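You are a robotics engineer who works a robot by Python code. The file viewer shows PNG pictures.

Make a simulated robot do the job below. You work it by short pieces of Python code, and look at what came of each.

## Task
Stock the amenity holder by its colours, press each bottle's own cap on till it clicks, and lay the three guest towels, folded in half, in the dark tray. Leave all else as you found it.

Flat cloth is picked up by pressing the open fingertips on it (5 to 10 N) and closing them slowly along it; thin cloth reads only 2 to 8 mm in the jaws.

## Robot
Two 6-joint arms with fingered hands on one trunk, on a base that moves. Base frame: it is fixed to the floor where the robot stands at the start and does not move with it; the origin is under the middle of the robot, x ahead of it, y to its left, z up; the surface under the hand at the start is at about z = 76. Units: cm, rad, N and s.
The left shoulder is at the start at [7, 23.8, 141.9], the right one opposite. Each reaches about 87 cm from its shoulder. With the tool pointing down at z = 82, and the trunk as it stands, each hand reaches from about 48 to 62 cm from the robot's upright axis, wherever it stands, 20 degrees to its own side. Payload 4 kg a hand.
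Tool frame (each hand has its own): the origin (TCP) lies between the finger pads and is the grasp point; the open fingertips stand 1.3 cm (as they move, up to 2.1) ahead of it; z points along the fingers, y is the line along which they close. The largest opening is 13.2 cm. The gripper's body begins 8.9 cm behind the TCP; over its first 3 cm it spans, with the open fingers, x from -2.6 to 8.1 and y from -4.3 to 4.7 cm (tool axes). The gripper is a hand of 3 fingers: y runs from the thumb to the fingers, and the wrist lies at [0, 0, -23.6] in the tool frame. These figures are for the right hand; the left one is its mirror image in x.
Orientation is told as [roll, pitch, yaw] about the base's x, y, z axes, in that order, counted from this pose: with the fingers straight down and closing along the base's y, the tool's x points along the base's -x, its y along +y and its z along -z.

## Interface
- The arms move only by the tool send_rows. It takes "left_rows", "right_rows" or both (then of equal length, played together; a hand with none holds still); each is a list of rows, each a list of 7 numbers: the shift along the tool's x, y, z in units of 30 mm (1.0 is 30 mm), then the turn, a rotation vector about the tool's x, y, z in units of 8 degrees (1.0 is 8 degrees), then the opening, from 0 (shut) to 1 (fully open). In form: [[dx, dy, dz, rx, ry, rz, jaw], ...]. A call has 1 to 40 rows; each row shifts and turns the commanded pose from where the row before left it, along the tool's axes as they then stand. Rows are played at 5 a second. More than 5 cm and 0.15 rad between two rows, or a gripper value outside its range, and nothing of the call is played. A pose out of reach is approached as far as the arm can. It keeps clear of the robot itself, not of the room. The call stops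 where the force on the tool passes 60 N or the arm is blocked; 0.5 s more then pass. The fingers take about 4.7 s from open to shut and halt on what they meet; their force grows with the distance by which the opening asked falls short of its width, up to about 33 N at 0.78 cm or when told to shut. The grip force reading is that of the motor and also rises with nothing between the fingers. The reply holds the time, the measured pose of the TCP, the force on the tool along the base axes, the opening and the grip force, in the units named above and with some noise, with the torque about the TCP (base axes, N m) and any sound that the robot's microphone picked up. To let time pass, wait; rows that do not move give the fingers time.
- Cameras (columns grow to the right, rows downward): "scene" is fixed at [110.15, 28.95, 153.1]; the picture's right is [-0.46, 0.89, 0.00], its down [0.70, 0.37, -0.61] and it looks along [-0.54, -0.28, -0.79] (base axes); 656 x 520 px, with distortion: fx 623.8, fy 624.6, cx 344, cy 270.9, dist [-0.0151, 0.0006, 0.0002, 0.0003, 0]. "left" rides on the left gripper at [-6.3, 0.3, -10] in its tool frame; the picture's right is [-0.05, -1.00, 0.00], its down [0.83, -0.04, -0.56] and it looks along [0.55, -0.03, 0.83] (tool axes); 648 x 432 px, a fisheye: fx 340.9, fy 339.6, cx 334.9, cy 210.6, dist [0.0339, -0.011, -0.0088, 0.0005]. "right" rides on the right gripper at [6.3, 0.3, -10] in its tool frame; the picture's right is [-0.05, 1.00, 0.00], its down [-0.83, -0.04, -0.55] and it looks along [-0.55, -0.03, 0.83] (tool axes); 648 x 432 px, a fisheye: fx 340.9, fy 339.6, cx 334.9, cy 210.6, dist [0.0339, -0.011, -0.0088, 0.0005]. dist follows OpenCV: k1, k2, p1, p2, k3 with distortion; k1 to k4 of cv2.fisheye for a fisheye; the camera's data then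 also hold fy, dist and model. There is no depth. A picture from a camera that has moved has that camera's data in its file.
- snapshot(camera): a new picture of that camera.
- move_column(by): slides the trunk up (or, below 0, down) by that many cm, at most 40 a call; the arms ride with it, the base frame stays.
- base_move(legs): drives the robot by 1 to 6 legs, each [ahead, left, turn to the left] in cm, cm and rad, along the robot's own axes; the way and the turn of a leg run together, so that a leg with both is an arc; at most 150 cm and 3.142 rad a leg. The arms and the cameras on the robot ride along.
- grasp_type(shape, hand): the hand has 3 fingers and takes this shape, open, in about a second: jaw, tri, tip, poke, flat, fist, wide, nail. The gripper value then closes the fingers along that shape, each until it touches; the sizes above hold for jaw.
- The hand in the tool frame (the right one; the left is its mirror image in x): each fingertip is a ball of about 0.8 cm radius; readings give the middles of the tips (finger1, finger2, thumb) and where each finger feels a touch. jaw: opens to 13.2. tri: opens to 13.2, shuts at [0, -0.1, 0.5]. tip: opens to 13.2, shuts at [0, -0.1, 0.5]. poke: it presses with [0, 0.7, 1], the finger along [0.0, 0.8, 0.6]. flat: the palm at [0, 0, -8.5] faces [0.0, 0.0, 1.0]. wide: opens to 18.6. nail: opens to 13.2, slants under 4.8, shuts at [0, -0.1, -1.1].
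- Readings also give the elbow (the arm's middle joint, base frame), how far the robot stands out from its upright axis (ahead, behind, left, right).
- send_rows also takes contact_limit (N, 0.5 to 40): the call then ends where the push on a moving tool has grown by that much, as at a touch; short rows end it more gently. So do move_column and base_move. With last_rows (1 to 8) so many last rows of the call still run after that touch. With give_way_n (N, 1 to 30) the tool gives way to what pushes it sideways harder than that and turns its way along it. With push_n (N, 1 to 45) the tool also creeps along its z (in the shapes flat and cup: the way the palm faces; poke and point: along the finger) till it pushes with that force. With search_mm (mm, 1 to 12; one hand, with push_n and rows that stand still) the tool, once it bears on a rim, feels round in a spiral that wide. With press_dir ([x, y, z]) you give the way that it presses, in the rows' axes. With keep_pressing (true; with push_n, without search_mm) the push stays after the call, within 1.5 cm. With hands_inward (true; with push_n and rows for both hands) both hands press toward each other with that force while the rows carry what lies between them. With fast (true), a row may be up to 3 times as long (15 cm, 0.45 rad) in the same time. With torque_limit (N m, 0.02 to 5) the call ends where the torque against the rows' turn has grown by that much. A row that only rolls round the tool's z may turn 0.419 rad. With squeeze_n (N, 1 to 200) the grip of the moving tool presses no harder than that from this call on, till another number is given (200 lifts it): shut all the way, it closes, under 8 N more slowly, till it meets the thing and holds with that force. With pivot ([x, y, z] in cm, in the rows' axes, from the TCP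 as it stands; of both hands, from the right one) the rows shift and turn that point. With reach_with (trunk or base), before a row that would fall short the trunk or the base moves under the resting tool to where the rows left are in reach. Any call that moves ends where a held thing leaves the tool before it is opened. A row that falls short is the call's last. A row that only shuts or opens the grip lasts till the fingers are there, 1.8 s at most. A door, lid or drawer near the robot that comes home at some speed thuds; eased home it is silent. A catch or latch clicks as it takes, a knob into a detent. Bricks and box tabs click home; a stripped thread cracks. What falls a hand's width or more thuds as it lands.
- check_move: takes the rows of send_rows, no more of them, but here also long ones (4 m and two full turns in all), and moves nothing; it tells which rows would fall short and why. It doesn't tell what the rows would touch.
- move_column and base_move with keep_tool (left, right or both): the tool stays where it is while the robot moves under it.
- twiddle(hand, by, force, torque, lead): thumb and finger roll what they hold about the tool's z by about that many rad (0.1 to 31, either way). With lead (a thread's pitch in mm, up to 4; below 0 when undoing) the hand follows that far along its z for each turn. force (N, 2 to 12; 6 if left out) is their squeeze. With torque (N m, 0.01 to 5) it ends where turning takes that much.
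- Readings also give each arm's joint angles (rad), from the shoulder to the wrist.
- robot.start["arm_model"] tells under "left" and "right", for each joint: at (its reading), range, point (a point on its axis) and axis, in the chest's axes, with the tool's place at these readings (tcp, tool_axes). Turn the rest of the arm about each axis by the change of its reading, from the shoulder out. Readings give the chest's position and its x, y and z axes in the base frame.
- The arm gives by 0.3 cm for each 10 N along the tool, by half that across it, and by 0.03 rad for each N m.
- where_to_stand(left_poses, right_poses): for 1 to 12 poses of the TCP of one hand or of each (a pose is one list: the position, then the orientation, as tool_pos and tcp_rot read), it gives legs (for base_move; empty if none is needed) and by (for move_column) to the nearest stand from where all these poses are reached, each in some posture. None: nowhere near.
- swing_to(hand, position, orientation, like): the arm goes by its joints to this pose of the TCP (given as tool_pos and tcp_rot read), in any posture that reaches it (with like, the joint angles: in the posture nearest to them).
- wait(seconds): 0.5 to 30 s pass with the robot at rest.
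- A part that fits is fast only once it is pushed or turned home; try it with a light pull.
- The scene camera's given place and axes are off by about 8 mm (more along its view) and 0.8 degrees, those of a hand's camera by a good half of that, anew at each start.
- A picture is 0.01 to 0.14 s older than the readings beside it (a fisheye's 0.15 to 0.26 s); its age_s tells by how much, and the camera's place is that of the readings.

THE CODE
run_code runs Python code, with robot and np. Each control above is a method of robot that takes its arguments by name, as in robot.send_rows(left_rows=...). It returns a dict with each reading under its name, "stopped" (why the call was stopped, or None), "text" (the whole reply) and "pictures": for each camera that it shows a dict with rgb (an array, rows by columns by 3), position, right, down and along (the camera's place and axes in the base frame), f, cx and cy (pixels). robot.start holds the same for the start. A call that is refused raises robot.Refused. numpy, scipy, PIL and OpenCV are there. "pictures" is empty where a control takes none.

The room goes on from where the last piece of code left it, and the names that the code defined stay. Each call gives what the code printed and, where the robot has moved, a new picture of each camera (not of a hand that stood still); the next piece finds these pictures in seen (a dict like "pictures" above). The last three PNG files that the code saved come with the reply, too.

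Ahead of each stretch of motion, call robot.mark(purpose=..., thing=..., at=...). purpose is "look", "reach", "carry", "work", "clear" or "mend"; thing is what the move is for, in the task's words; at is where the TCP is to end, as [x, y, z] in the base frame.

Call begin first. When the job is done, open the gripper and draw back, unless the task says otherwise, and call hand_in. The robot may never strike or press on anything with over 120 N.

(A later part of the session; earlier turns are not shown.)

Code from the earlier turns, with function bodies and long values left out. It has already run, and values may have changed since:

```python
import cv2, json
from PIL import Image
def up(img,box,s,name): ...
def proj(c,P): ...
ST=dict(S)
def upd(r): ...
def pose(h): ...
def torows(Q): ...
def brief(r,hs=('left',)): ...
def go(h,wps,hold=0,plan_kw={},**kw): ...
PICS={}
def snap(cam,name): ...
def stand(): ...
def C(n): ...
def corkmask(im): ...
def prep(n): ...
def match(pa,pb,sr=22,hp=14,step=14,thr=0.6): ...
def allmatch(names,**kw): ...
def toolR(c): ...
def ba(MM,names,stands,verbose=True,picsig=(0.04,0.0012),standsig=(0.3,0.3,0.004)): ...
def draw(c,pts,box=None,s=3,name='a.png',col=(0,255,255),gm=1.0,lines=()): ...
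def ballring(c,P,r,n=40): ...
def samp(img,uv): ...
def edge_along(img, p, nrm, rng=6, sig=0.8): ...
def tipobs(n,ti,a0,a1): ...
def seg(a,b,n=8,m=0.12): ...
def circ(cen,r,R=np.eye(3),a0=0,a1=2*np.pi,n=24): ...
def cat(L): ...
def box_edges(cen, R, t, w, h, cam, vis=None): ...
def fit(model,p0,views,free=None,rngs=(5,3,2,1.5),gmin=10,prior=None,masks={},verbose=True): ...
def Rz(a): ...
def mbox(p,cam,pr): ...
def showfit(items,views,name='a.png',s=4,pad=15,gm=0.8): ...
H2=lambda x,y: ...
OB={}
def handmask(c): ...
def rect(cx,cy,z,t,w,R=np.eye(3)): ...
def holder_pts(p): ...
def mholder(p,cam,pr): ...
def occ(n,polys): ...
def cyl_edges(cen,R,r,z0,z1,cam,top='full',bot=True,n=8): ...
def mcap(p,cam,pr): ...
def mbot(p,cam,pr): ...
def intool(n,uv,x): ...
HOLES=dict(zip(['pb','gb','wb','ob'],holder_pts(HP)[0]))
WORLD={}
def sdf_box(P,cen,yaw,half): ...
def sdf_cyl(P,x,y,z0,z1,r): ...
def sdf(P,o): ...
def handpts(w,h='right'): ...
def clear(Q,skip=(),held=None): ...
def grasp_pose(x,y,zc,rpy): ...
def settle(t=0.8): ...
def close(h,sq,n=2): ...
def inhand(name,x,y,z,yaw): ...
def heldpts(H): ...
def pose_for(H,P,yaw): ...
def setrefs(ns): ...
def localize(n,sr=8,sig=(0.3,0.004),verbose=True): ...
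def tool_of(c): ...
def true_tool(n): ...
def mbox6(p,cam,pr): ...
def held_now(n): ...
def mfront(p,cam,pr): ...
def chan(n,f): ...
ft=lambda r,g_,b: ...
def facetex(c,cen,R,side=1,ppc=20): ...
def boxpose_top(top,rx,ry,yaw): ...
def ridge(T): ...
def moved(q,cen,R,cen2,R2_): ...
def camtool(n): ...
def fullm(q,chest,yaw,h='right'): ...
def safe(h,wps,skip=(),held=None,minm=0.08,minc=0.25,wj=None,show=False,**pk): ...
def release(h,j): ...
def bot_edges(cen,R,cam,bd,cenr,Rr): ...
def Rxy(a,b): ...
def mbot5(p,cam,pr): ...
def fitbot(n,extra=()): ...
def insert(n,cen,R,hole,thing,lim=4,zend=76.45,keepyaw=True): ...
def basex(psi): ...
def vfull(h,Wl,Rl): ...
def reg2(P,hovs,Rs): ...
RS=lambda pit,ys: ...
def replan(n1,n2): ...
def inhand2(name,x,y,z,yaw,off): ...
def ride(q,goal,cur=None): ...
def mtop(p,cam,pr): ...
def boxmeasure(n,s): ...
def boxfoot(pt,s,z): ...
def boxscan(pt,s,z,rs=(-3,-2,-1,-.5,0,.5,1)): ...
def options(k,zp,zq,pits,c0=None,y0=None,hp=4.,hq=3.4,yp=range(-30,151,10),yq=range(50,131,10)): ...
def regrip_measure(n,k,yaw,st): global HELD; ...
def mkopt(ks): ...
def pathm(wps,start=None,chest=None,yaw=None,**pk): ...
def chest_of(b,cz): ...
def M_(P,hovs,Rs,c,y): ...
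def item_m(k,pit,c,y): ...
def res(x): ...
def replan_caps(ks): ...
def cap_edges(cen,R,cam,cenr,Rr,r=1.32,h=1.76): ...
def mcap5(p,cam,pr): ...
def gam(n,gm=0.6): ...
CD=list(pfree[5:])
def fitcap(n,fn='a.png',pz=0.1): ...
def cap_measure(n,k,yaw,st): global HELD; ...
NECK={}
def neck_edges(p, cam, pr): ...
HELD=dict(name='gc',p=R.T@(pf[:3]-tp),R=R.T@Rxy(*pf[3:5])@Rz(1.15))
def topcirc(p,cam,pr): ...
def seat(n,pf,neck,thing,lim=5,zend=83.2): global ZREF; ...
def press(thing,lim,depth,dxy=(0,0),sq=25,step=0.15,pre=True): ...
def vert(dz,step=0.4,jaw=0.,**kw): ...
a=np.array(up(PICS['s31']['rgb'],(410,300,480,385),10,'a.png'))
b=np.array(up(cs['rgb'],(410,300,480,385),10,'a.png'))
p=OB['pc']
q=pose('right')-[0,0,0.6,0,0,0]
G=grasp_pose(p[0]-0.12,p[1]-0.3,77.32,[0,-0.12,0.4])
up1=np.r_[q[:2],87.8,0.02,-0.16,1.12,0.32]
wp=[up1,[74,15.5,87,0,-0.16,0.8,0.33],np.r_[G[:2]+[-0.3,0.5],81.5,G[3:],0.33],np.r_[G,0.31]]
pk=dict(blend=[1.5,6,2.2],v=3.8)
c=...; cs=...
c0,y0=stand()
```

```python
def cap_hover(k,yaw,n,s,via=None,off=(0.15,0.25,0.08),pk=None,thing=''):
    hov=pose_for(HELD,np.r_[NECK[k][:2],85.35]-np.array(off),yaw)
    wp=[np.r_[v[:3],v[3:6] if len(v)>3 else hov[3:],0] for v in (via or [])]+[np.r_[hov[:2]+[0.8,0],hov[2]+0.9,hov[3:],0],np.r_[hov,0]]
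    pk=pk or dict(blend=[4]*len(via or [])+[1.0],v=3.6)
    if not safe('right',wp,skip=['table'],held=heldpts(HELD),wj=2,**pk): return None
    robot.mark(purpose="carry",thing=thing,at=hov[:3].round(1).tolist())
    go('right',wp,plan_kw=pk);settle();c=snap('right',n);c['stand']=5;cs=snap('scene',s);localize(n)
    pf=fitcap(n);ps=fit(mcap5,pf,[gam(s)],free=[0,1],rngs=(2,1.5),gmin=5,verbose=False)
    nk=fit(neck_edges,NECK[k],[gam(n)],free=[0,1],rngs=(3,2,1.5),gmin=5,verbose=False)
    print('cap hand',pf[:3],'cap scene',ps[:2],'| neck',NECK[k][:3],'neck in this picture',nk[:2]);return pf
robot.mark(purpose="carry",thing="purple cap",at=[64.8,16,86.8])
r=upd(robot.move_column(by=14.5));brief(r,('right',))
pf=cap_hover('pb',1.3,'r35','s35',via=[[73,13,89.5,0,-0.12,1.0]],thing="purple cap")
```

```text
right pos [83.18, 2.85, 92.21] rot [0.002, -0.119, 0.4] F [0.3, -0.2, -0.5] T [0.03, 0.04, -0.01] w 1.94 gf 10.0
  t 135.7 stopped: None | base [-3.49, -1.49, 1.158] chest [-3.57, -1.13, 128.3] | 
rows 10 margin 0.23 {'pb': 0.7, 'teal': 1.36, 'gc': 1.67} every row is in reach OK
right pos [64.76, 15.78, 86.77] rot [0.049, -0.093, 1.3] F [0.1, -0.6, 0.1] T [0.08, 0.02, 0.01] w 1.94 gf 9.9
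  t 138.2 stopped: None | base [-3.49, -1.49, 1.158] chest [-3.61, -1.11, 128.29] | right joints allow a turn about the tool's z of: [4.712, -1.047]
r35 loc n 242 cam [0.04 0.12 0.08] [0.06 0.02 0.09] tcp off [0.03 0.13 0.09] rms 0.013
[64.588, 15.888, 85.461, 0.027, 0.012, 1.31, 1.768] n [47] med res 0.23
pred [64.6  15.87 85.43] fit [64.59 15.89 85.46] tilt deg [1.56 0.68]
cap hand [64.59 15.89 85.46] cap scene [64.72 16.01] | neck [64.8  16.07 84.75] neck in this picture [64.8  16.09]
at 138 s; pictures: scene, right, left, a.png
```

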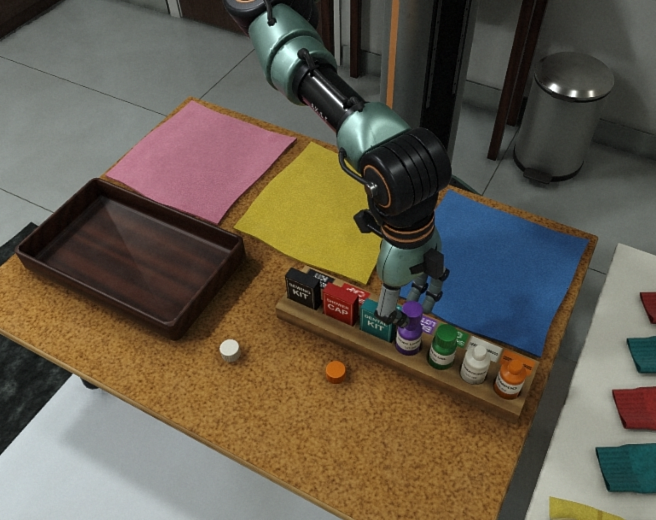

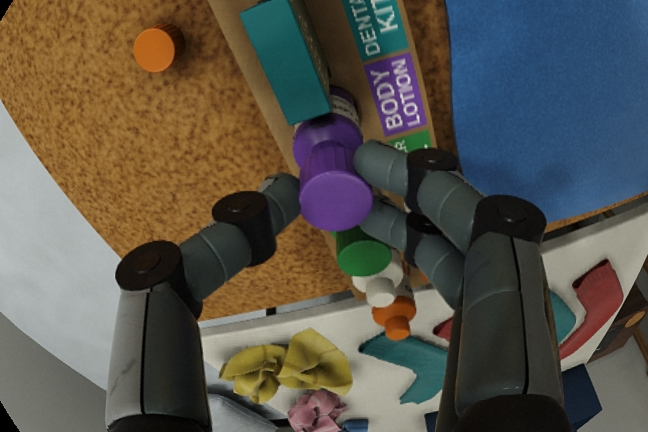

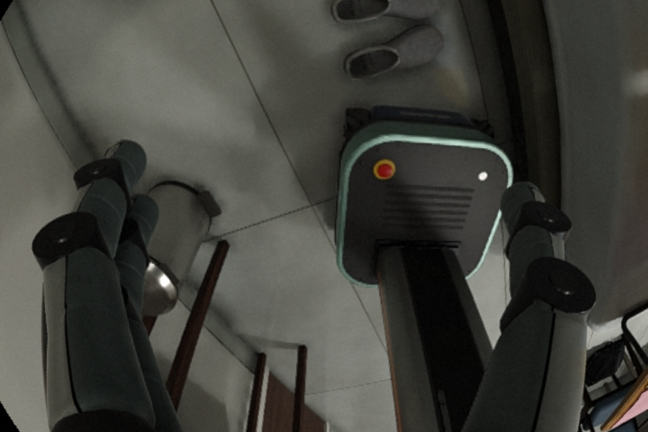

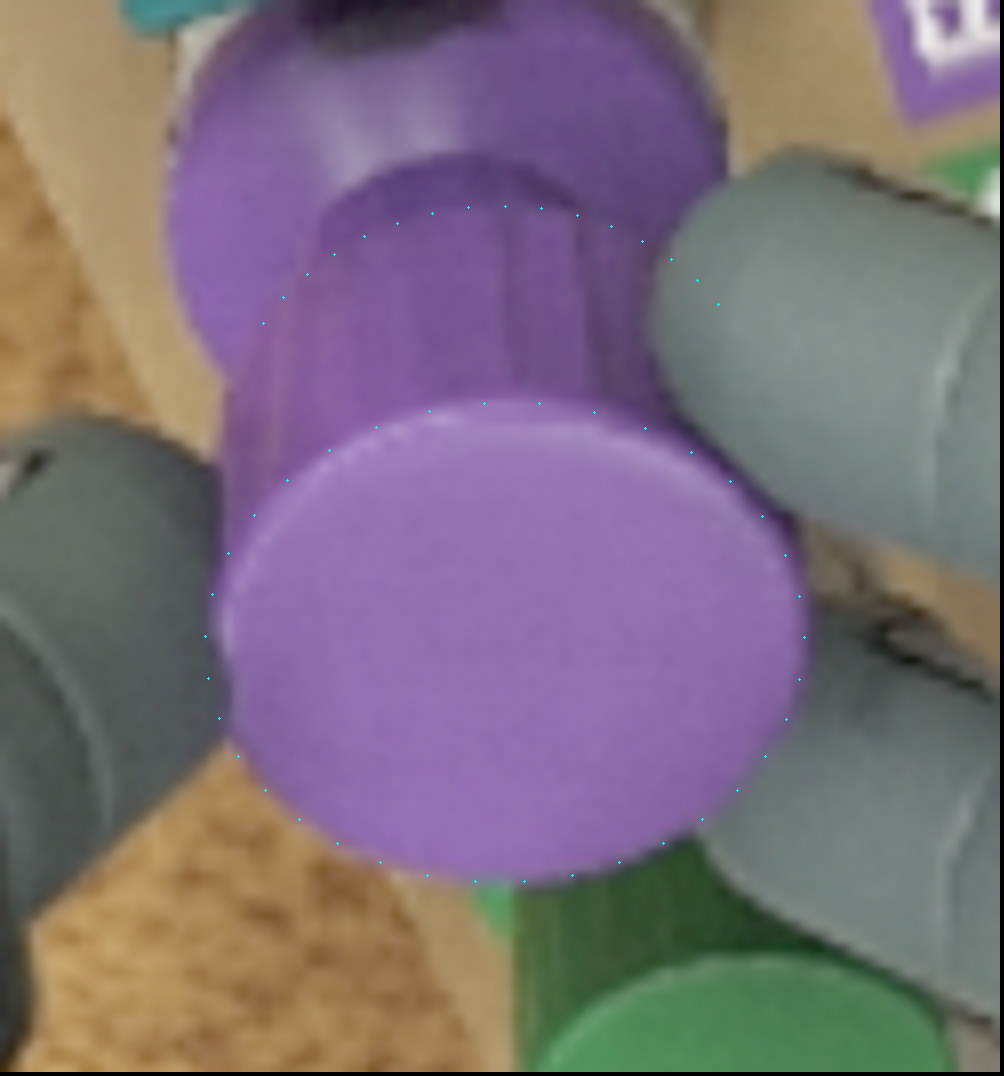

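```python
pf2=pf.copy();pf2[:3]=[64.62,15.95,85.38];pf2[3:5]*=0.7
r=seat('r35',pf2,(64.80,16.08),"purple cap")
zc=ZREF+pose('right')[2]
if zc<84.1:
    r=press("purple cap",27,1.5)
    settle();c=snap('right','r36');c['stand']=5;cs=snap('scene','s36');localize('r36');pf=fitcap('r36',pz=0.4)
```

```text
right pos [64.97, 15.88, 85.14] rot [0.031, -0.078, 1.3] F [0.9, -0.2, 0.8] T [0.02, 0.11, 0.02] w 1.96 gf 10.0
  t 141.0 stopped: stopped in row 11 (right hand): the force on the tool changed by as much as was asked; the commanded pose now lies on the row's line, as far along as the tool got | base [-3.49, -1.49, 1.158] chest [-3.67, -1.13, 128.29] | right joints allow a turn about the tool's z of: [4.712, -1.047] / stopped in row 11 (right hand): the force on the tool changed by as much as was asked; the commanded pose now lies on the row's line, as far along as the tool got
cap bottom z 83.72
[[1.18, 1.54, 0.42], [-1.22, 1.69, 0.45], [-0.01, -1.77, 0.41]] [[0.89, 1.09, 0.35], [-0.8, 1.34, 0.33], [-0.1, -1.05, 0.24]]
right pos [64.99, 15.88, 84.72] rot [0.026, -0.084, 1.302] F [2.4, -2.4, 22.1] T [0.07, 0.09, -0.02] w 1.94 gf 25.1
  t 143.7 stopped: None | base [-3.49, -1.5, 1.158] chest [-4.0, -1.27, 128.31] | right joints allow a turn about the tool's z of: [4.712, -1.047] / heard: snap
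nominal cap bottom 83.30 [[1.18, 1.54, 0.42], [-1.27, 1.59, 0.43], [0.0, -1.61, 0.33]] [[0.88, 1.17, 0.46], [-0.83, 1.3, 0.39], [-0.06, -1.1, 0.24]]
r36 loc n 245 cam [0.09 0.2  0.06] [-0.08  0.16  0.08] tcp off [0.05 0.19 0.04] rms 0.011
[64.864, 16.001, 83.702, 0.008, -0.014, 1.31, 1.768] n [47] med res 0.20
pred [64.87 16.   83.32] fit [64.86 16.   83.7 ] tilt deg [ 0.44 -0.83]
at 144 s; pictures: scene, right, a.png
```

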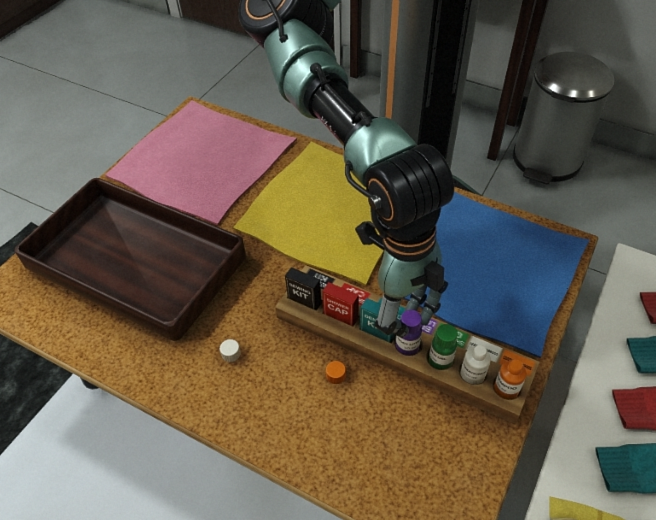

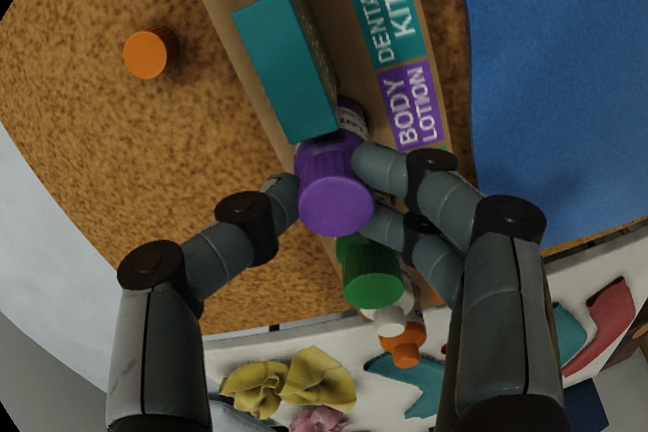

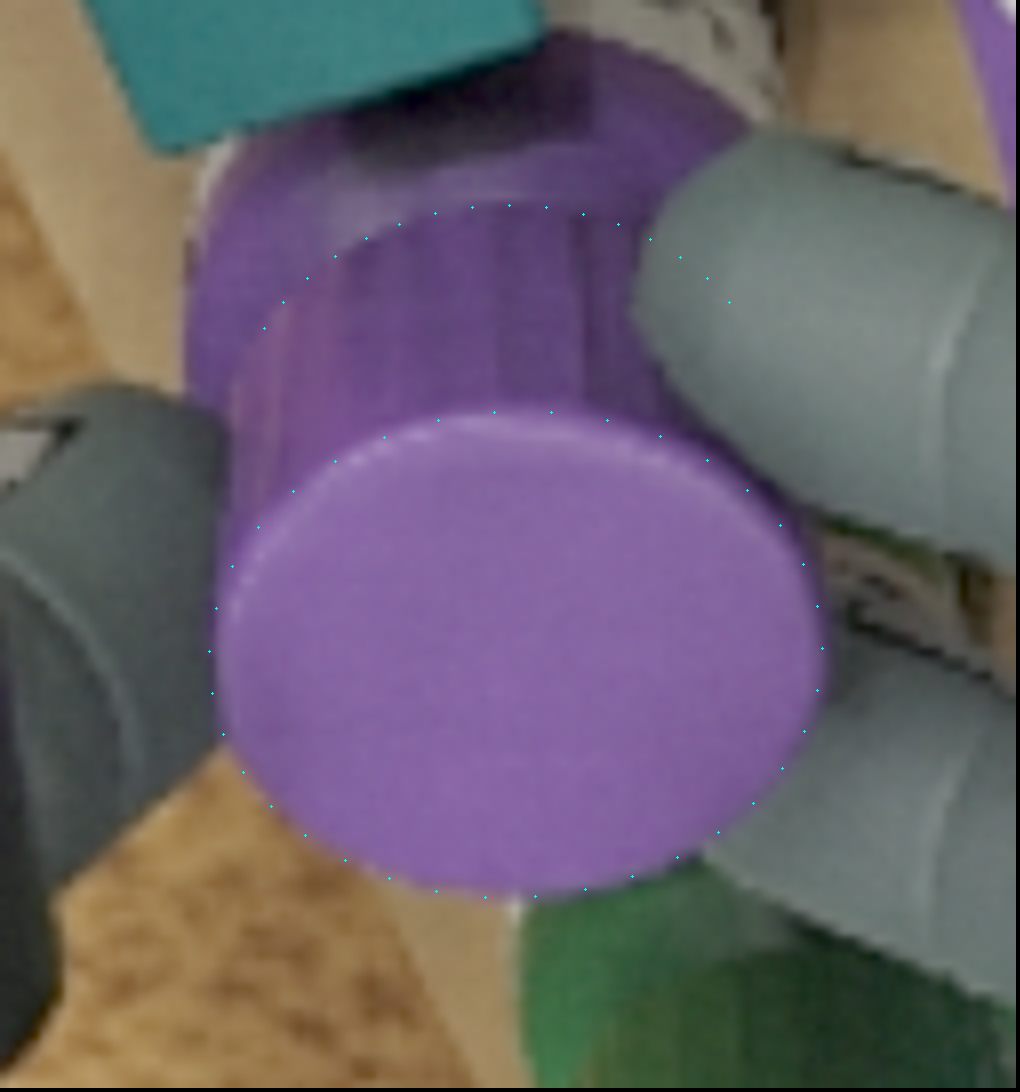

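```python
def label_shift(sa,sb,k):
    ca,cb=C(sa),C(sb);u=proj(ca,[HOLES[k][0]+1.5,HOLES[k][1],81.0])[0].round().astype(int)
    A_=cv2.resize(ca['rgb'][u[1]-8:u[1]+9,u[0]-5:u[0]+9].astype(np.float32).mean(-1),None,fx=4,fy=4);B_=cv2.resize(cb['rgb'][u[1]-14:u[1]+15,u[0]-9:u[0]+13].astype(np.float32).mean(-1),None,fx=4,fy=4)
    m=cv2.matchTemplate(B_,A_,cv2.TM_CCOEFF_NORMED);i,j=np.unravel_index(m.argmax(),m.shape);return (j/4-4,i/4-6,round(float(m.max()),2))
print('green, for reference',label_shift('s31','s32','gb'))
def pull_check(k,thing,sprev,snew,fn='a.png'):
    q=pose('right');robot.mark(purpose="work",thing=thing+" (light pull)",at=(q[:3]+[0,0,0.7]).round(1).tolist())
    vert(1.85);settle();cs=snap('scene',snew);d=label_shift(sprev,snew,k);print('bottle moved px',d)
    u=proj(C(sprev),[*HOLES[k][:2],82])[0].round().astype(int);bx=(u[0]-30,u[1]-40,u[0]+30,u[1]+35)
    Image.fromarray(np.hstack([np.array(up(PICS[s]['rgb'],bx,8,fn)) for s in (sprev,snew)])).save(fn);return d[1]<-1.0
def to_cap(k,thing,prev,pit,yaw,via,n,off=(0.1,0.25,0.05)):
    p=OB[k];q=pose('right')-[0,0,0.55,0,0,0];G=grasp_pose(p[0]-off[0],p[1]-off[1],77.3-off[2],[0,pit,yaw])
    up1=np.r_[q[:2],87.8,0.02,q[4],q[5],0.32]
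    wp=[up1,np.r_[via,0,pit,(yaw+q[5])/2,0.33],np.r_[G[:2]+[0,0.4],81.3,G[3:],0.33],np.r_[G,0.31]];pk=dict(blend=[1.5,5,2.2],v=3.8)
    print(pathm(wp,start=np.r_[q,0.3],**pk).min())
    if not safe('right',wp,start=np.r_[q,0.3],skip=['table'],**pk): return False
    vert(-0.6,contact_limit=4)
    robot.mark(purpose="clear",thing=prev,at=up1[:3].round(1).tolist());release('right',0.3)
    robot.mark(purpose="reach",thing=thing,at=G[:3].round(1).tolist());go('right',wp,plan_kw=pk)
    settle();c=snap('right',n);c['stand']=5;localize(n);tp,R=true_tool(n);mid=tp+0.47*R[:,2];print(mid,p[:2])
    return np.linalg.norm(mid[:2]-p[:2])<0.35 and abs(mid[2]-77.3)<0.2
WORLD['pc']=('cap',64.85,16.05,83.7,0)
if pull_check('pb',"purple cap",'s36','s37','b.png'):
    if to_cap('wc',"white cap","purple cap",-0.05,1.05,[73,9,86],'r38'):
        close('right',10,1);cap_measure('r39','wc',1.05,5)
```

```text
green, for reference (np.float64(0.25), np.float64(-2.25), 0.98)
right pos [64.93, 15.89, 85.39] rot [0.033, -0.079, 1.3] F [0.1, -0.4, -1.0] T [0.04, 0.04, 0.0] w 1.87 gf 24.9
  t 145.0 stopped: None | base [-3.49, -1.49, 1.158] chest [-3.63, -1.12, 128.29] | right joints allow a turn about the tool's z of: [4.712, -1.047]
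bottle moved px (np.float64(1.5), np.float64(-1.75), 0.97)
0.22310375383587044
rows 11 margin 0.22 {'pc': 0.43, 'wc': 0.76, 'pb': 1.11, 'teal': 1.39, 'gc': 1.57, 'gb': 1.92} every row is in reach OK
right pos [64.99, 15.93, 84.89] rot [0.033, -0.079, 1.3] F [0.4, 0.1, 0.8] T [-0.02, 0.09, 0.01] w 1.87 gf 25.0
  t 146.8 stopped: stopped in row 2 (right hand): the force on the tool changed by as much as was asked; the commanded pose now lies on the row's line, as far along as the tool got | base [-3.49, -1.49, 1.158] chest [-3.65, -1.11, 128.29] | right joints allow a turn about the tool's z of: [4.712, -1.047] / stopped in row 2 (right hand): the force on the tool changed by as much as was asked; the commanded pose now lies on the row's line, as far along as the tool got
right pos [64.98, 15.92, 84.83] rot [0.033, -0.079, 1.3] F [0.3, 0.1, 0.0] T [-0.02, 0.03, 0.01] w 4.07 gf 0.1
  t 148.0 stopped: None | base [-3.49, -1.49, 1.158] chest [-3.63, -1.11, 128.29] | right joints allow a turn about the tool's z of: [4.712, -1.047]
right pos [76.37, -6.45, 77.75] rot [0.002, -0.049, 1.045] F [0.3, -0.1, -0.1] T [0.01, 0.05, 0.0] w 4.07 gf 0.0
  t 151.4 stopped: None | base [-3.49, -1.49, 1.158] chest [-3.61, -1.17, 128.29] | right joints allow a turn about the tool's z of: [5.236, -0.698]
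r38 loc n 181 cam [ 0.05  0.28 -0.01] [0.02 0.04 0.12] tcp off [ 0.03  0.29 -0.02] rms 0.017
[76.43 -6.18 77.31] [76.44 -6.18]
right pos [76.39, -6.45, 77.76] rot [0.002, -0.049, 1.045] F [0.2, -0.2, -0.2] T [0.03, 0.03, 0.0] w 1.76 gf 7.0
  t 153.1 stopped: None | base [-3.49, -1.49, 1.158] chest [-3.6, -1.17, 128.29] | right joints allow a turn about the tool's z of: [5.236, -0.698]
{'right_fingertips': [[1.17, 1.74, 0.45], [-1.32, 1.67, 0.64], [0.01, -1.82, 0.34]], 'right_touch': [[0.86, 1.06, 0.38], [-0.83, 1.4, 0.37], [0.0, -1.18, 0.26]]}
r39 loc n 166 cam [0.1  0.25 0.  ] [0.04 0.02 0.17] tcp off [0.07 0.27 0.01] rms 0.028
[76.381, -6.265, 76.432, 0.02, -0.056, 1.31, 1.768] n [50] med res 0.17
pred [76.46 -6.21 76.28] fit [76.38 -6.26 76.43] tilt deg [ 1.15 -3.2 ]
at 153 s; pictures: scene, right, b.png, a.png
```

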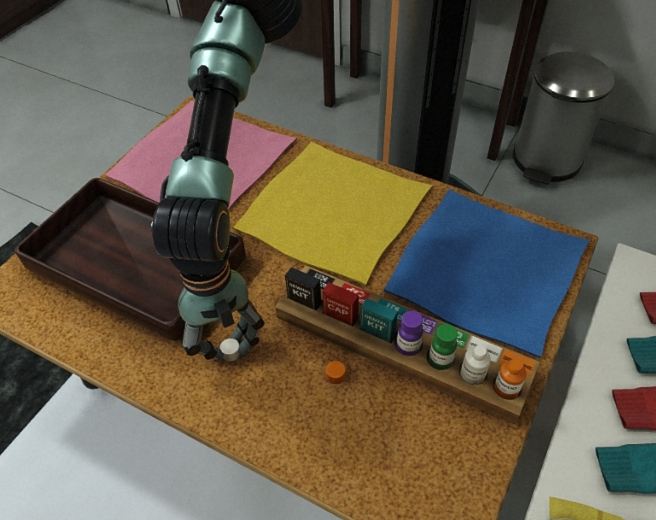

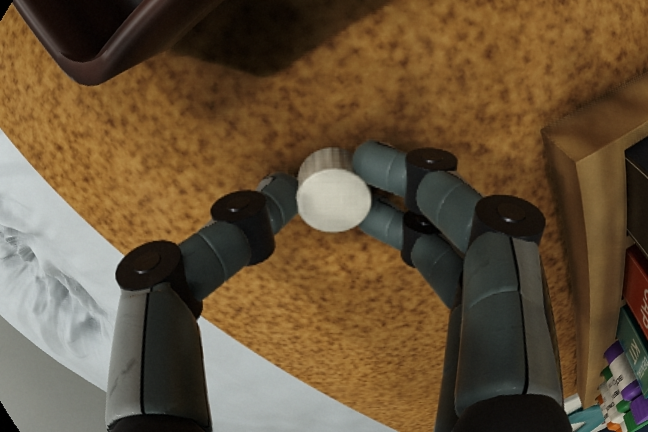

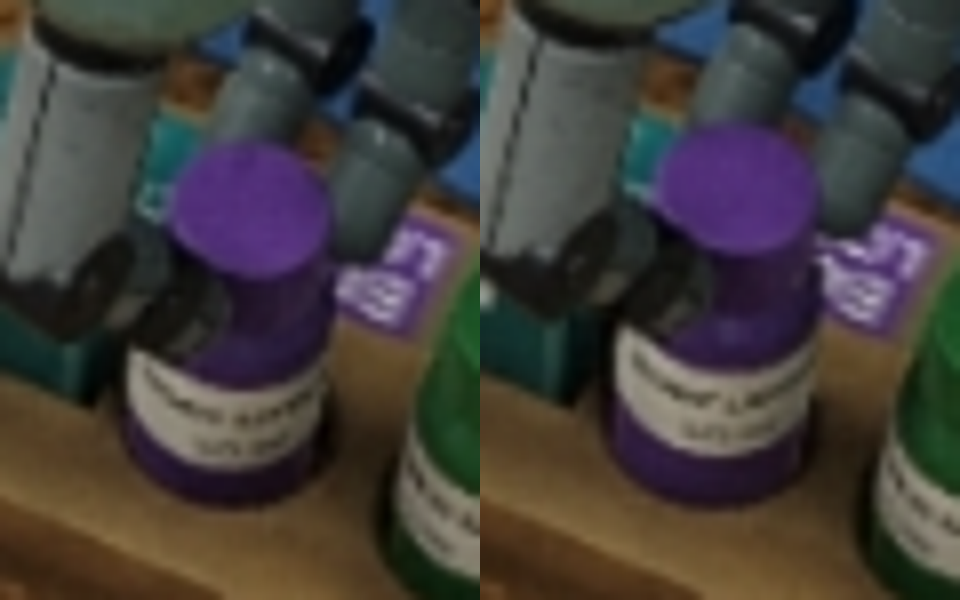

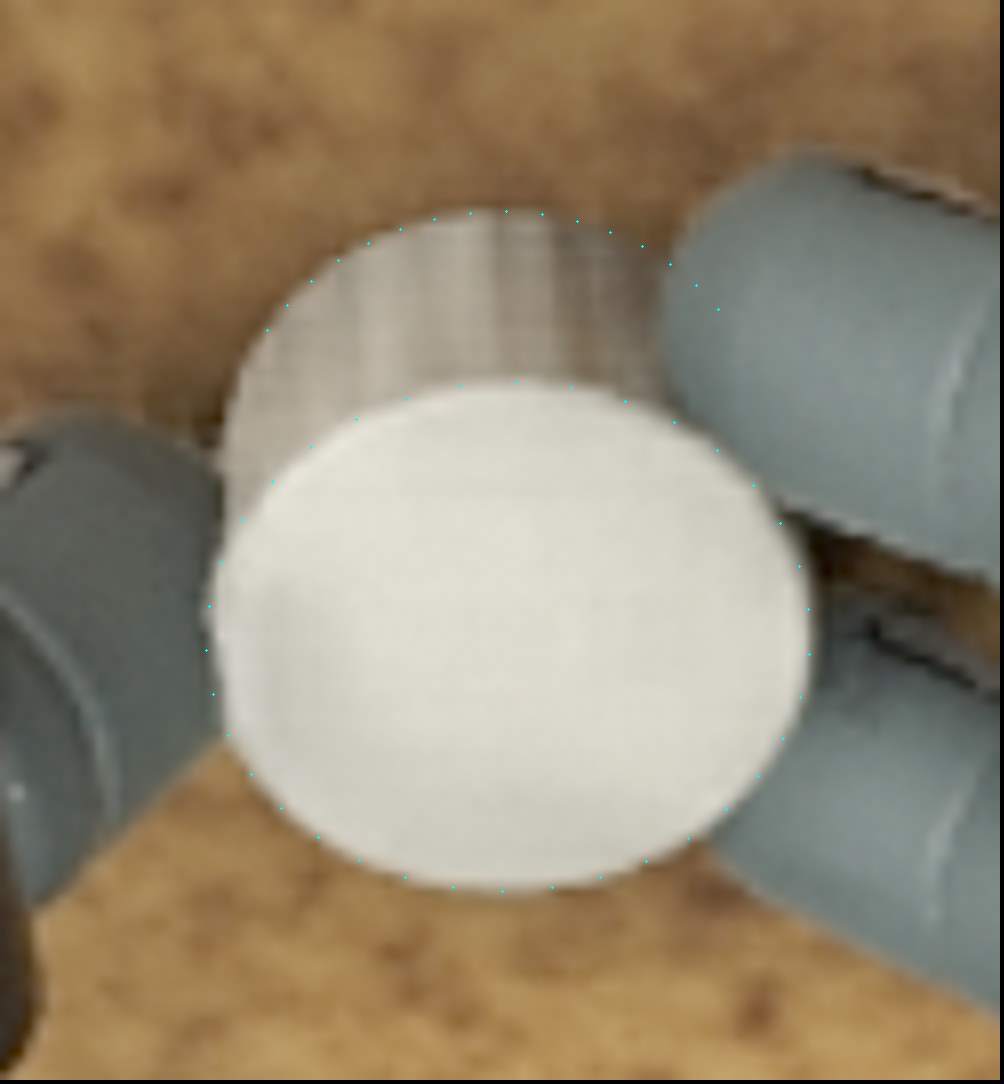

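```python
q=pose('right')
pf=cap_hover('wb',1.2,'r40','s40',via=[np.r_[q[:2]+[-0.1,0.6],82.3,q[3:]],[72.5,14,88,0,-0.05,1.15],[68.5,24.5,88.2]],off=(0.05,0.15,0.0),thing="white cap",pk=dict(blend=[2.2,6,2,1],v=3.8))
```

```text
rows 13 margin 0.19 {'wb': 0.86, 'gc': 1.8, 'ob': 2.11} every row is in reach OK
right pos [64.76, 25.61, 86.81] rot [0.037, -0.01, 1.202] F [0.1, 0.0, -0.2] T [0.0, 0.02, 0.0] w 1.69 gf 7.1
  t 156.2 stopped: None | base [-3.49, -1.49, 1.158] chest [-3.61, -1.05, 128.3] | right joints allow a turn about the tool's z of: [4.712, -1.047]
r40 loc n 142 cam [0.07 0.09 0.1 ] [0.   0.05 0.06] tcp off [0.06 0.09 0.1 ] rms 0.012
[64.668, 25.544, 85.574, -0.028, 0.001, 1.31, 1.768] n [46] med res 0.11
pred [64.66 25.59 85.58] fit [64.67 25.54 85.57] tilt deg [-1.62  0.06]
cap hand [64.67 25.54 85.57] cap scene [64.84 25.71] | neck [64.9  25.7  84.74] neck in this picture [64.92 25.74]
at 156 s; pictures: scene, right, a.png
```

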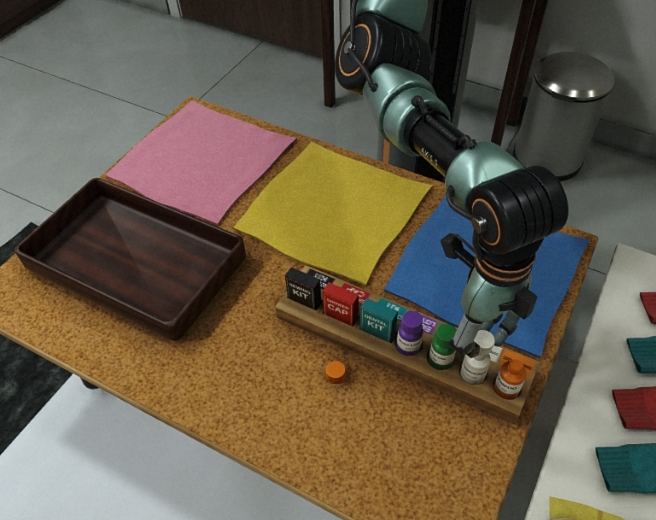

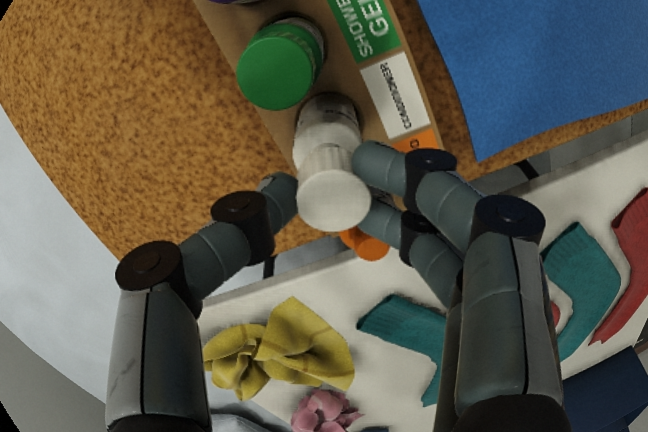

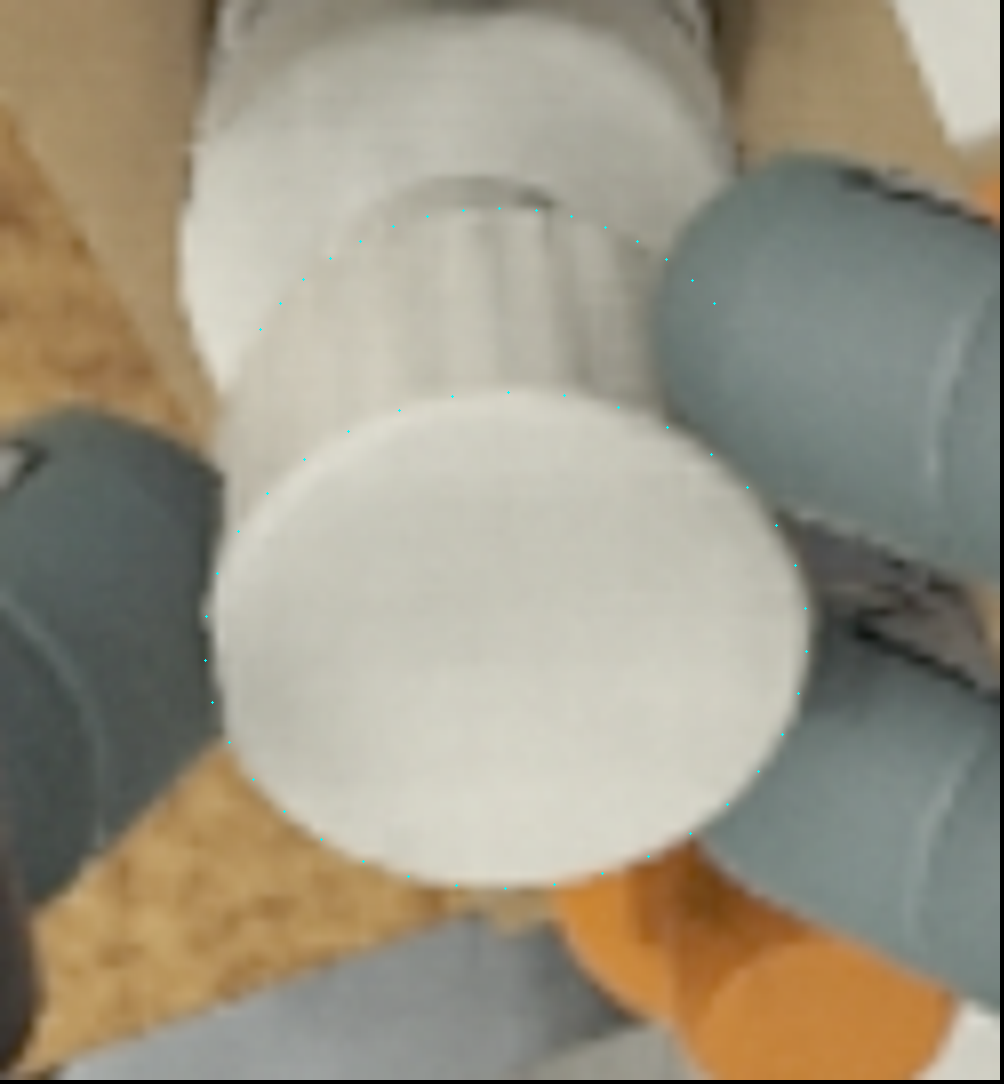

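```python
pf2=pf.copy();pf2[:3]=[64.71,25.67,85.38];pf2[3:5]*=0.5
r=seat('r40',pf2,(64.91,25.72),"white cap")
zc=ZREF+pose('right')[2]
if zc<84.1:
    r=press("white cap",27,1.5)
    settle();c=snap('right','r41');c['stand']=5;cs=snap('scene','s41');localize('r41');pf=fitcap('r41',pz=0.4)
```

```text
right pos [64.96, 25.68, 85.13] rot [0.042, -0.024, 1.203] F [0.1, -0.3, 1.9] T [-0.03, 0.01, 0.01] w 1.76 gf 9.5
  t 158.7 stopped: stopped in row 10 (right hand): the force on the tool changed by as much as was asked; the commanded pose now lies on the row's line, as far along as the tool got | base [-3.49, -1.49, 1.158] chest [-3.66, -1.06, 128.29] | right joints allow a turn about the tool's z of: [4.887, -1.047] / stopped in row 10 (right hand): the force on the tool changed by as much as was asked; the commanded pose now lies on the row's line, as far along as the tool got
cap bottom z 83.69
[[1.22, 1.63, 0.37], [-1.19, 1.64, 0.61], [0.01, -1.82, 0.34]] [[0.79, 1.03, 0.39], [-0.75, 1.27, 0.42], [0.0, -1.18, 0.42]]
right pos [64.99, 25.7, 84.83] rot [0.037, -0.03, 1.204] F [-1.5, -3.0, 21.4] T [-0.03, 0.11, 0.0] w 1.85 gf 24.8
  t 161.4 stopped: None | base [-3.5, -1.5, 1.158] chest [-4.04, -1.27, 128.31] | right joints allow a turn about the tool's z of: [4.887, -1.047]
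nominal cap bottom 83.39 [[1.25, 1.47, 0.4], [-1.23, 1.53, 0.46], [0.05, -1.76, 0.35]] [[0.89, 1.1, 0.37], [-0.79, 1.13, 0.46], [0.02, -1.08, 0.45]]
r41 loc n 112 cam [0.05 0.15 0.08] [-0.    0.09  0.04] tcp off [0.03 0.15 0.08] rms 0.008
[64.841, 25.676, 83.935, 0.014, 0.008, 1.31, 1.768] n [46] med res 0.15
pred [64.87 25.75 83.57] fit [64.84 25.68 83.94] tilt deg [0.82 0.48]
at 161 s; pictures: scene, right, a.png
```

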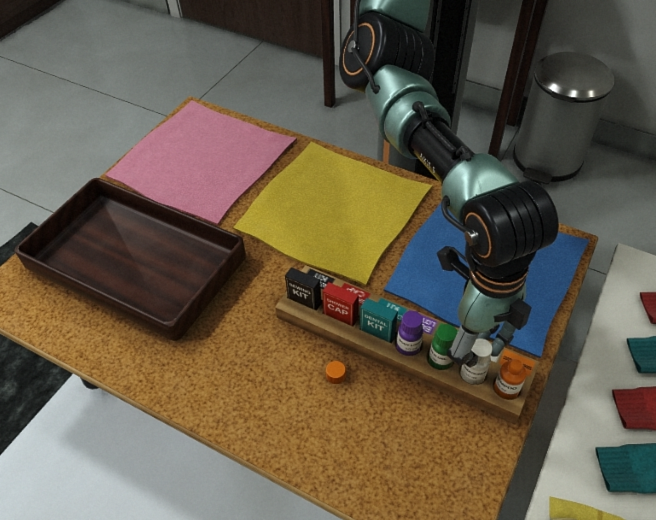

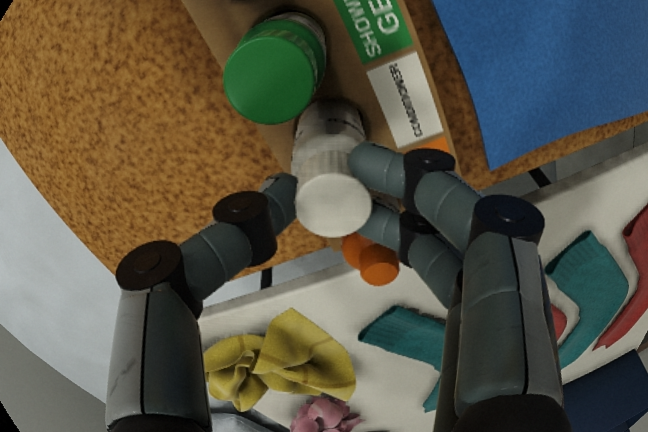

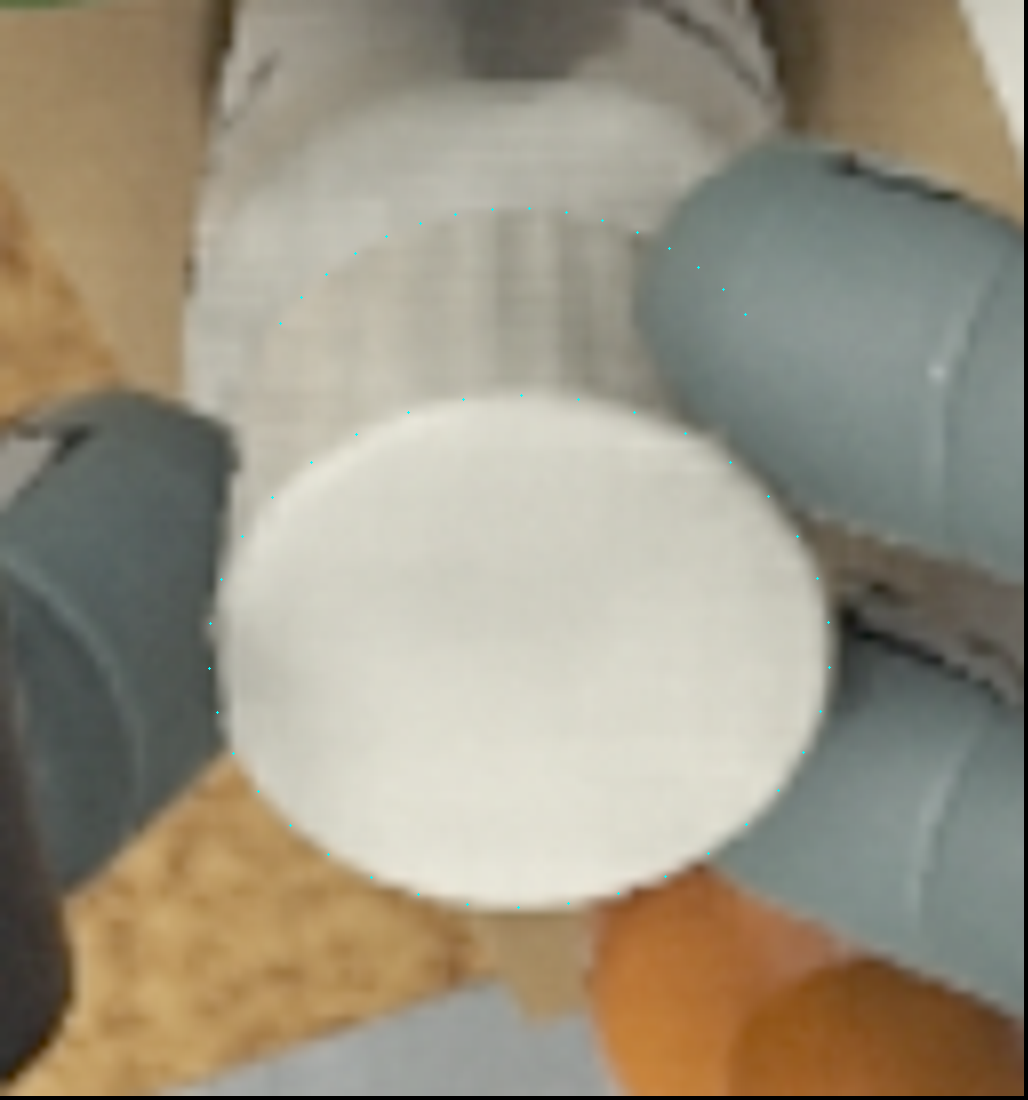

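```python
r=press("white cap",20,0.6,(0.0,-0.05),sq=30,pre=False);DEPTH=2.1
```

```text
right pos [65.03, 25.65, 84.53] rot [0.035, -0.035, 1.204] F [0.0, -4.0, 26.1] T [0.09, 0.09, -0.02] w 1.89 gf 29.6
  t 162.5 stopped: None | base [-3.49, -1.49, 1.158] chest [-4.11, -1.31, 128.31] | right joints allow a turn about the tool's z of: [4.887, -1.047] / heard: snap
nominal cap bottom 83.09 [[1.25, 1.47, 0.4], [-1.23, 1.53, 0.46], [-0.04, -1.62, 0.38]] [[0.89, 1.1, 0.41], [-0.93, 1.05, 0.31], [-0.07, -1.16, 0.3]]
at 163 s; pictures: scene, right
```

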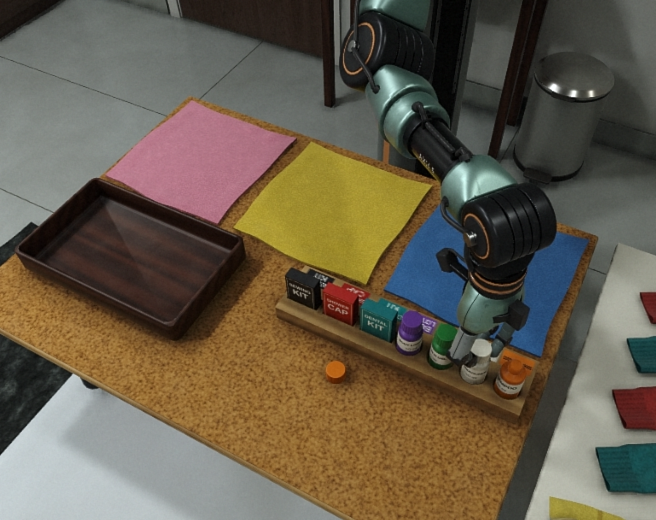

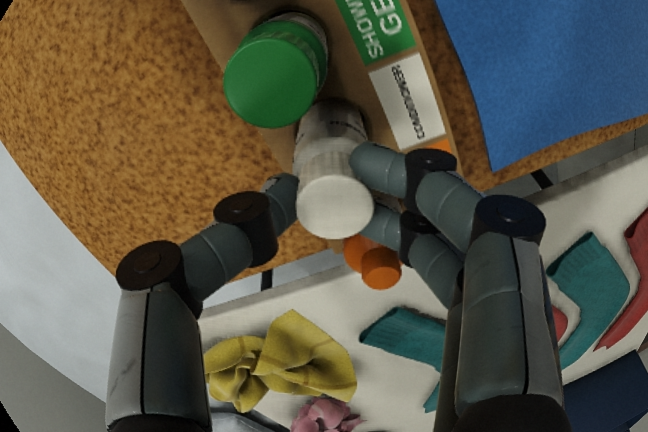

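```python
cs=snap('scene','s42')
def pull_check(k,thing,sprev,snew,fn='a.png',dz=1.85):
    q=pose('right');robot.mark(purpose="work",thing=thing+" (light pull)",at=(q[:3]+[0,0,0.7]).round(1).tolist())
    vert(dz,step=0.5);settle();cs=snap('scene',snew);d=label_shift(sprev,snew,k);print('bottle moved px',d)
    u=proj(C(sprev),[*HOLES[k][:2],82])[0].round().astype(int);bx=(u[0]-30,u[1]-40,u[0]+30,u[1]+35)
    Image.fromarray(np.hstack([np.array(up(PICS[s]['rgb'],bx,8,fn)) for s in (sprev,snew)])).save(fn);return d[1]<-1.0
WORLD['wc']=('cap',64.88,25.7,83.7,0)
if pull_check('wb',"white cap",'s42','s43','b.png',dz=2.25):
    if to_cap('oc',"orange cap","white cap",-0.04,1.1,[71,21,87],'r44',off=(0.05,0.2,0.03)):
        close('right',10,1);cap_measure('r45','oc',1.1,5)
```

```text
right pos [64.96, 25.67, 85.26] rot [0.042, -0.024, 1.203] F [-0.1, 0.0, -1.1] T [-0.01, 0.0, 0.0] w 1.74 gf 20.7
  t 164.0 stopped: None | base [-3.49, -1.49, 1.158] chest [-3.63, -1.04, 128.29] | right joints allow a turn about the tool's z of: [4.887, -1.047]
bottle moved px (np.float64(1.0), np.float64(-2.0), 0.95)
0.27014967684548274
rows 9 margin 0.27 {'holder': -0.67, 'teal': 0.08, 'gc': 0.21, 'pc': 0.37, 'wc': 0.57, 'oc': 0.77, 'wb': 0.96, 'gb': 1.05, 'red': 1.1, 'pb': 1.26, 'ob': 1.46} every row is in reach NOT OK
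at 164 s; pictures: scene, right, b.png
```

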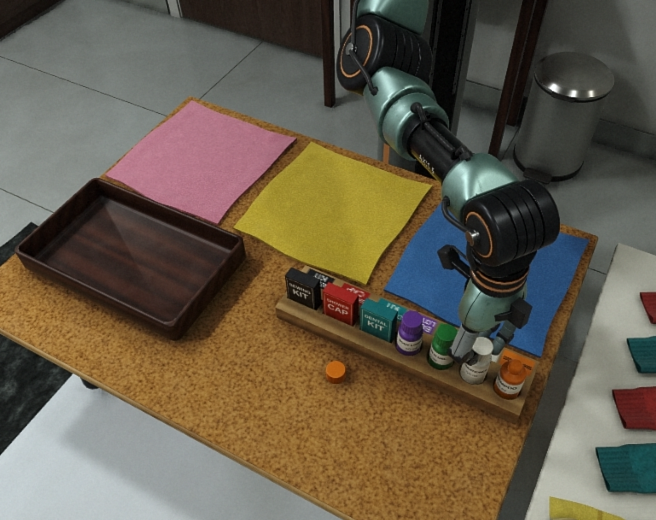

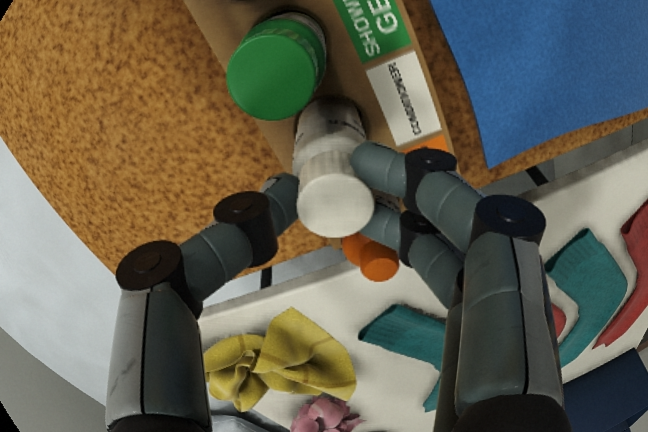

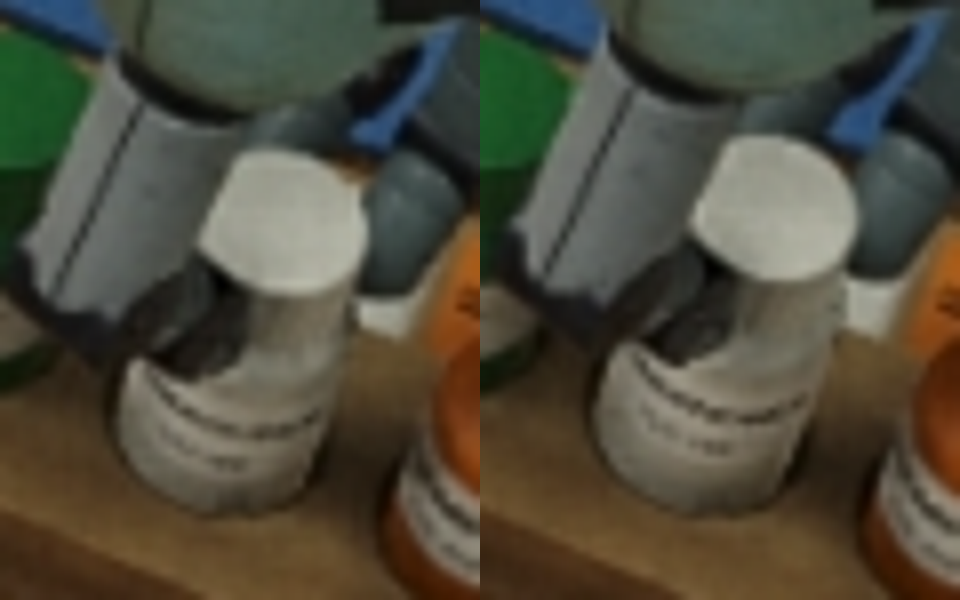

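```python
p=OB['oc']
for yw in (0,0.15,0.3,0.45):
    G=grasp_pose(p[0],p[1],77.3,[0,0,yw]);print(yw,clear([np.r_[G,0.33],np.r_[G+[0,0,3,0,0,0],0.33]],skip=['table','oc']),round(fullm(G,*stand()),2))
def to_cap(k,thing,prev,pit,yaw,via,n,off=(0.1,0.25,0.05)):
    p=OB[k];q=pose('right')-[0,0,0.5,0,0,0];G=grasp_pose(p[0]-off[0],p[1]-off[1],77.3-off[2],[0,pit,yaw])
    up1=np.r_[q[:2],88.3,0.02,q[4],q[5],0.32]
    wp=[up1,np.r_[via,0,pit,(yaw+q[5])/2-0.1,0.33],np.r_[G[:2]+[0.4,0.6],82.5,G[3:],0.33],np.r_[G,0.31]];pk=dict(blend=[1.5,4,2.5],v=3.8)
    print(pathm(wp,start=np.r_[q,0.3],**pk).min())
    if not safe('right',wp,start=np.r_[q,0.3],skip=['table'],minc=0.4,**pk): return False
    vert(-0.6,contact_limit=4)
    robot.mark(purpose="clear",thing=prev,at=up1[:3].round(1).tolist());release('right',0.3)
    robot.mark(purpose="reach",thing=thing,at=G[:3].round(1).tolist());go('right',wp,plan_kw=pk)
    settle();c=snap('right',n);c['stand']=5;localize(n);tp,R=true_tool(n);mid=tp+0.47*R[:,2];print(mid,p[:2])
    return np.linalg.norm(mid[:2]-p[:2])<0.35 and abs(mid[2]-77.3)<0.2
if to_cap('oc',"orange cap","white cap",0.0,0.2,[72.5,20,87.5],'r44',off=(0.08,0.2,0.03)):
    close('right',10,1);cap_measure('r45','oc',0.2,5)
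```

```text
0 {'holder': 2.08, 'teal': 2.45} 0.38
0.15 {'holder': 1.5, 'red': 2.45} 0.38
0.3 {'holder': 0.96, 'red': 2.47} 0.38
0.45 {'holder': 0.48, 'teal': 2.15, 'pb': 2.37} 0.38
0.2504441706598013
rows 12 margin 0.25 {'wc': 0.72, 'oc': 0.76, 'wb': 0.99, 'holder': 1.24, 'ob': 1.49, 'gc': 1.78, 'red': 2.42, 'gb': 2.5} every row is in reach OK
right pos [64.98, 25.67, 84.75] rot [0.042, -0.024, 1.204] F [0.4, -0.5, 3.0] T [-0.01, 0.03, 0.01] w 1.72 gf 22.1
  t 164.9 stopped: None | base [-3.49, -1.49, 1.158] chest [-3.68, -1.07, 128.3] | right joints allow a turn about the tool's z of: [4.887, -1.047]
right pos [64.96, 25.67, 84.61] rot [0.044, -0.024, 1.203] F [0.2, 0.0, -0.4] T [0.01, 0.03, 0.0] w 4.0 gf 0.1
  t 166.0 stopped: None | base [-3.49, -1.49, 1.158] chest [-3.64, -1.05, 128.29] | right joints allow a turn about the tool's z of: [4.887, -1.047]
right pos [72.55, 8.52, 77.73] rot [0.002, 0.005, 0.201] F [-0.1, -0.2, -0.2] T [0.03, -0.02, 0.0] w 4.18 gf 0.1
  t 168.8 stopped: None | base [-3.49, -1.49, 1.158] chest [-3.61, -1.1, 128.3] | right joints allow a turn about the tool's z of: [4.014, -1.745]
r44 loc n 206 cam [0.17 0.26 0.21] [-0.02 -0.11  0.04] tcp off [0.19 0.26 0.22] rms 0.014
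[72.73  8.67 77.5 ] [72.54  8.74]
right pos [72.55, 8.51, 77.77] rot [0.0, 0.005, 0.202] F [0.0, -0.2, -0.4] T [0.04, 0.01, 0.0] w 2.05 gf 8.1
  t 170.5 stopped: None | base [-3.49, -1.49, 1.158] chest [-3.61, -1.11, 128.29] | right joints allow a turn about the tool's z of: [4.014, -1.745]
{'right_fingertips': [[1.17, 1.63, 0.52], [-1.27, 1.55, 0.43], [0.01, -1.87, 0.38]], 'right_touch': [[0.74, 1.31, 0.47], [-0.77, 1.12, 0.49], [0.13, -1.19, 0.38]]}
r45 loc n 199 cam [ 0.17  0.23 -0.  ] [-0.   -0.12  0.07] tcp off [0.19 0.24 0.01] rms 0.015
[72.534, 8.656, 76.33, -0.005, -0.005, 1.31, 1.768] n [50] med res 0.33
pred [72.53  8.63 76.26] fit [72.53  8.66 76.33] tilt deg [-0.27 -0.27]
at 171 s; pictures: scene, right, a.png
```

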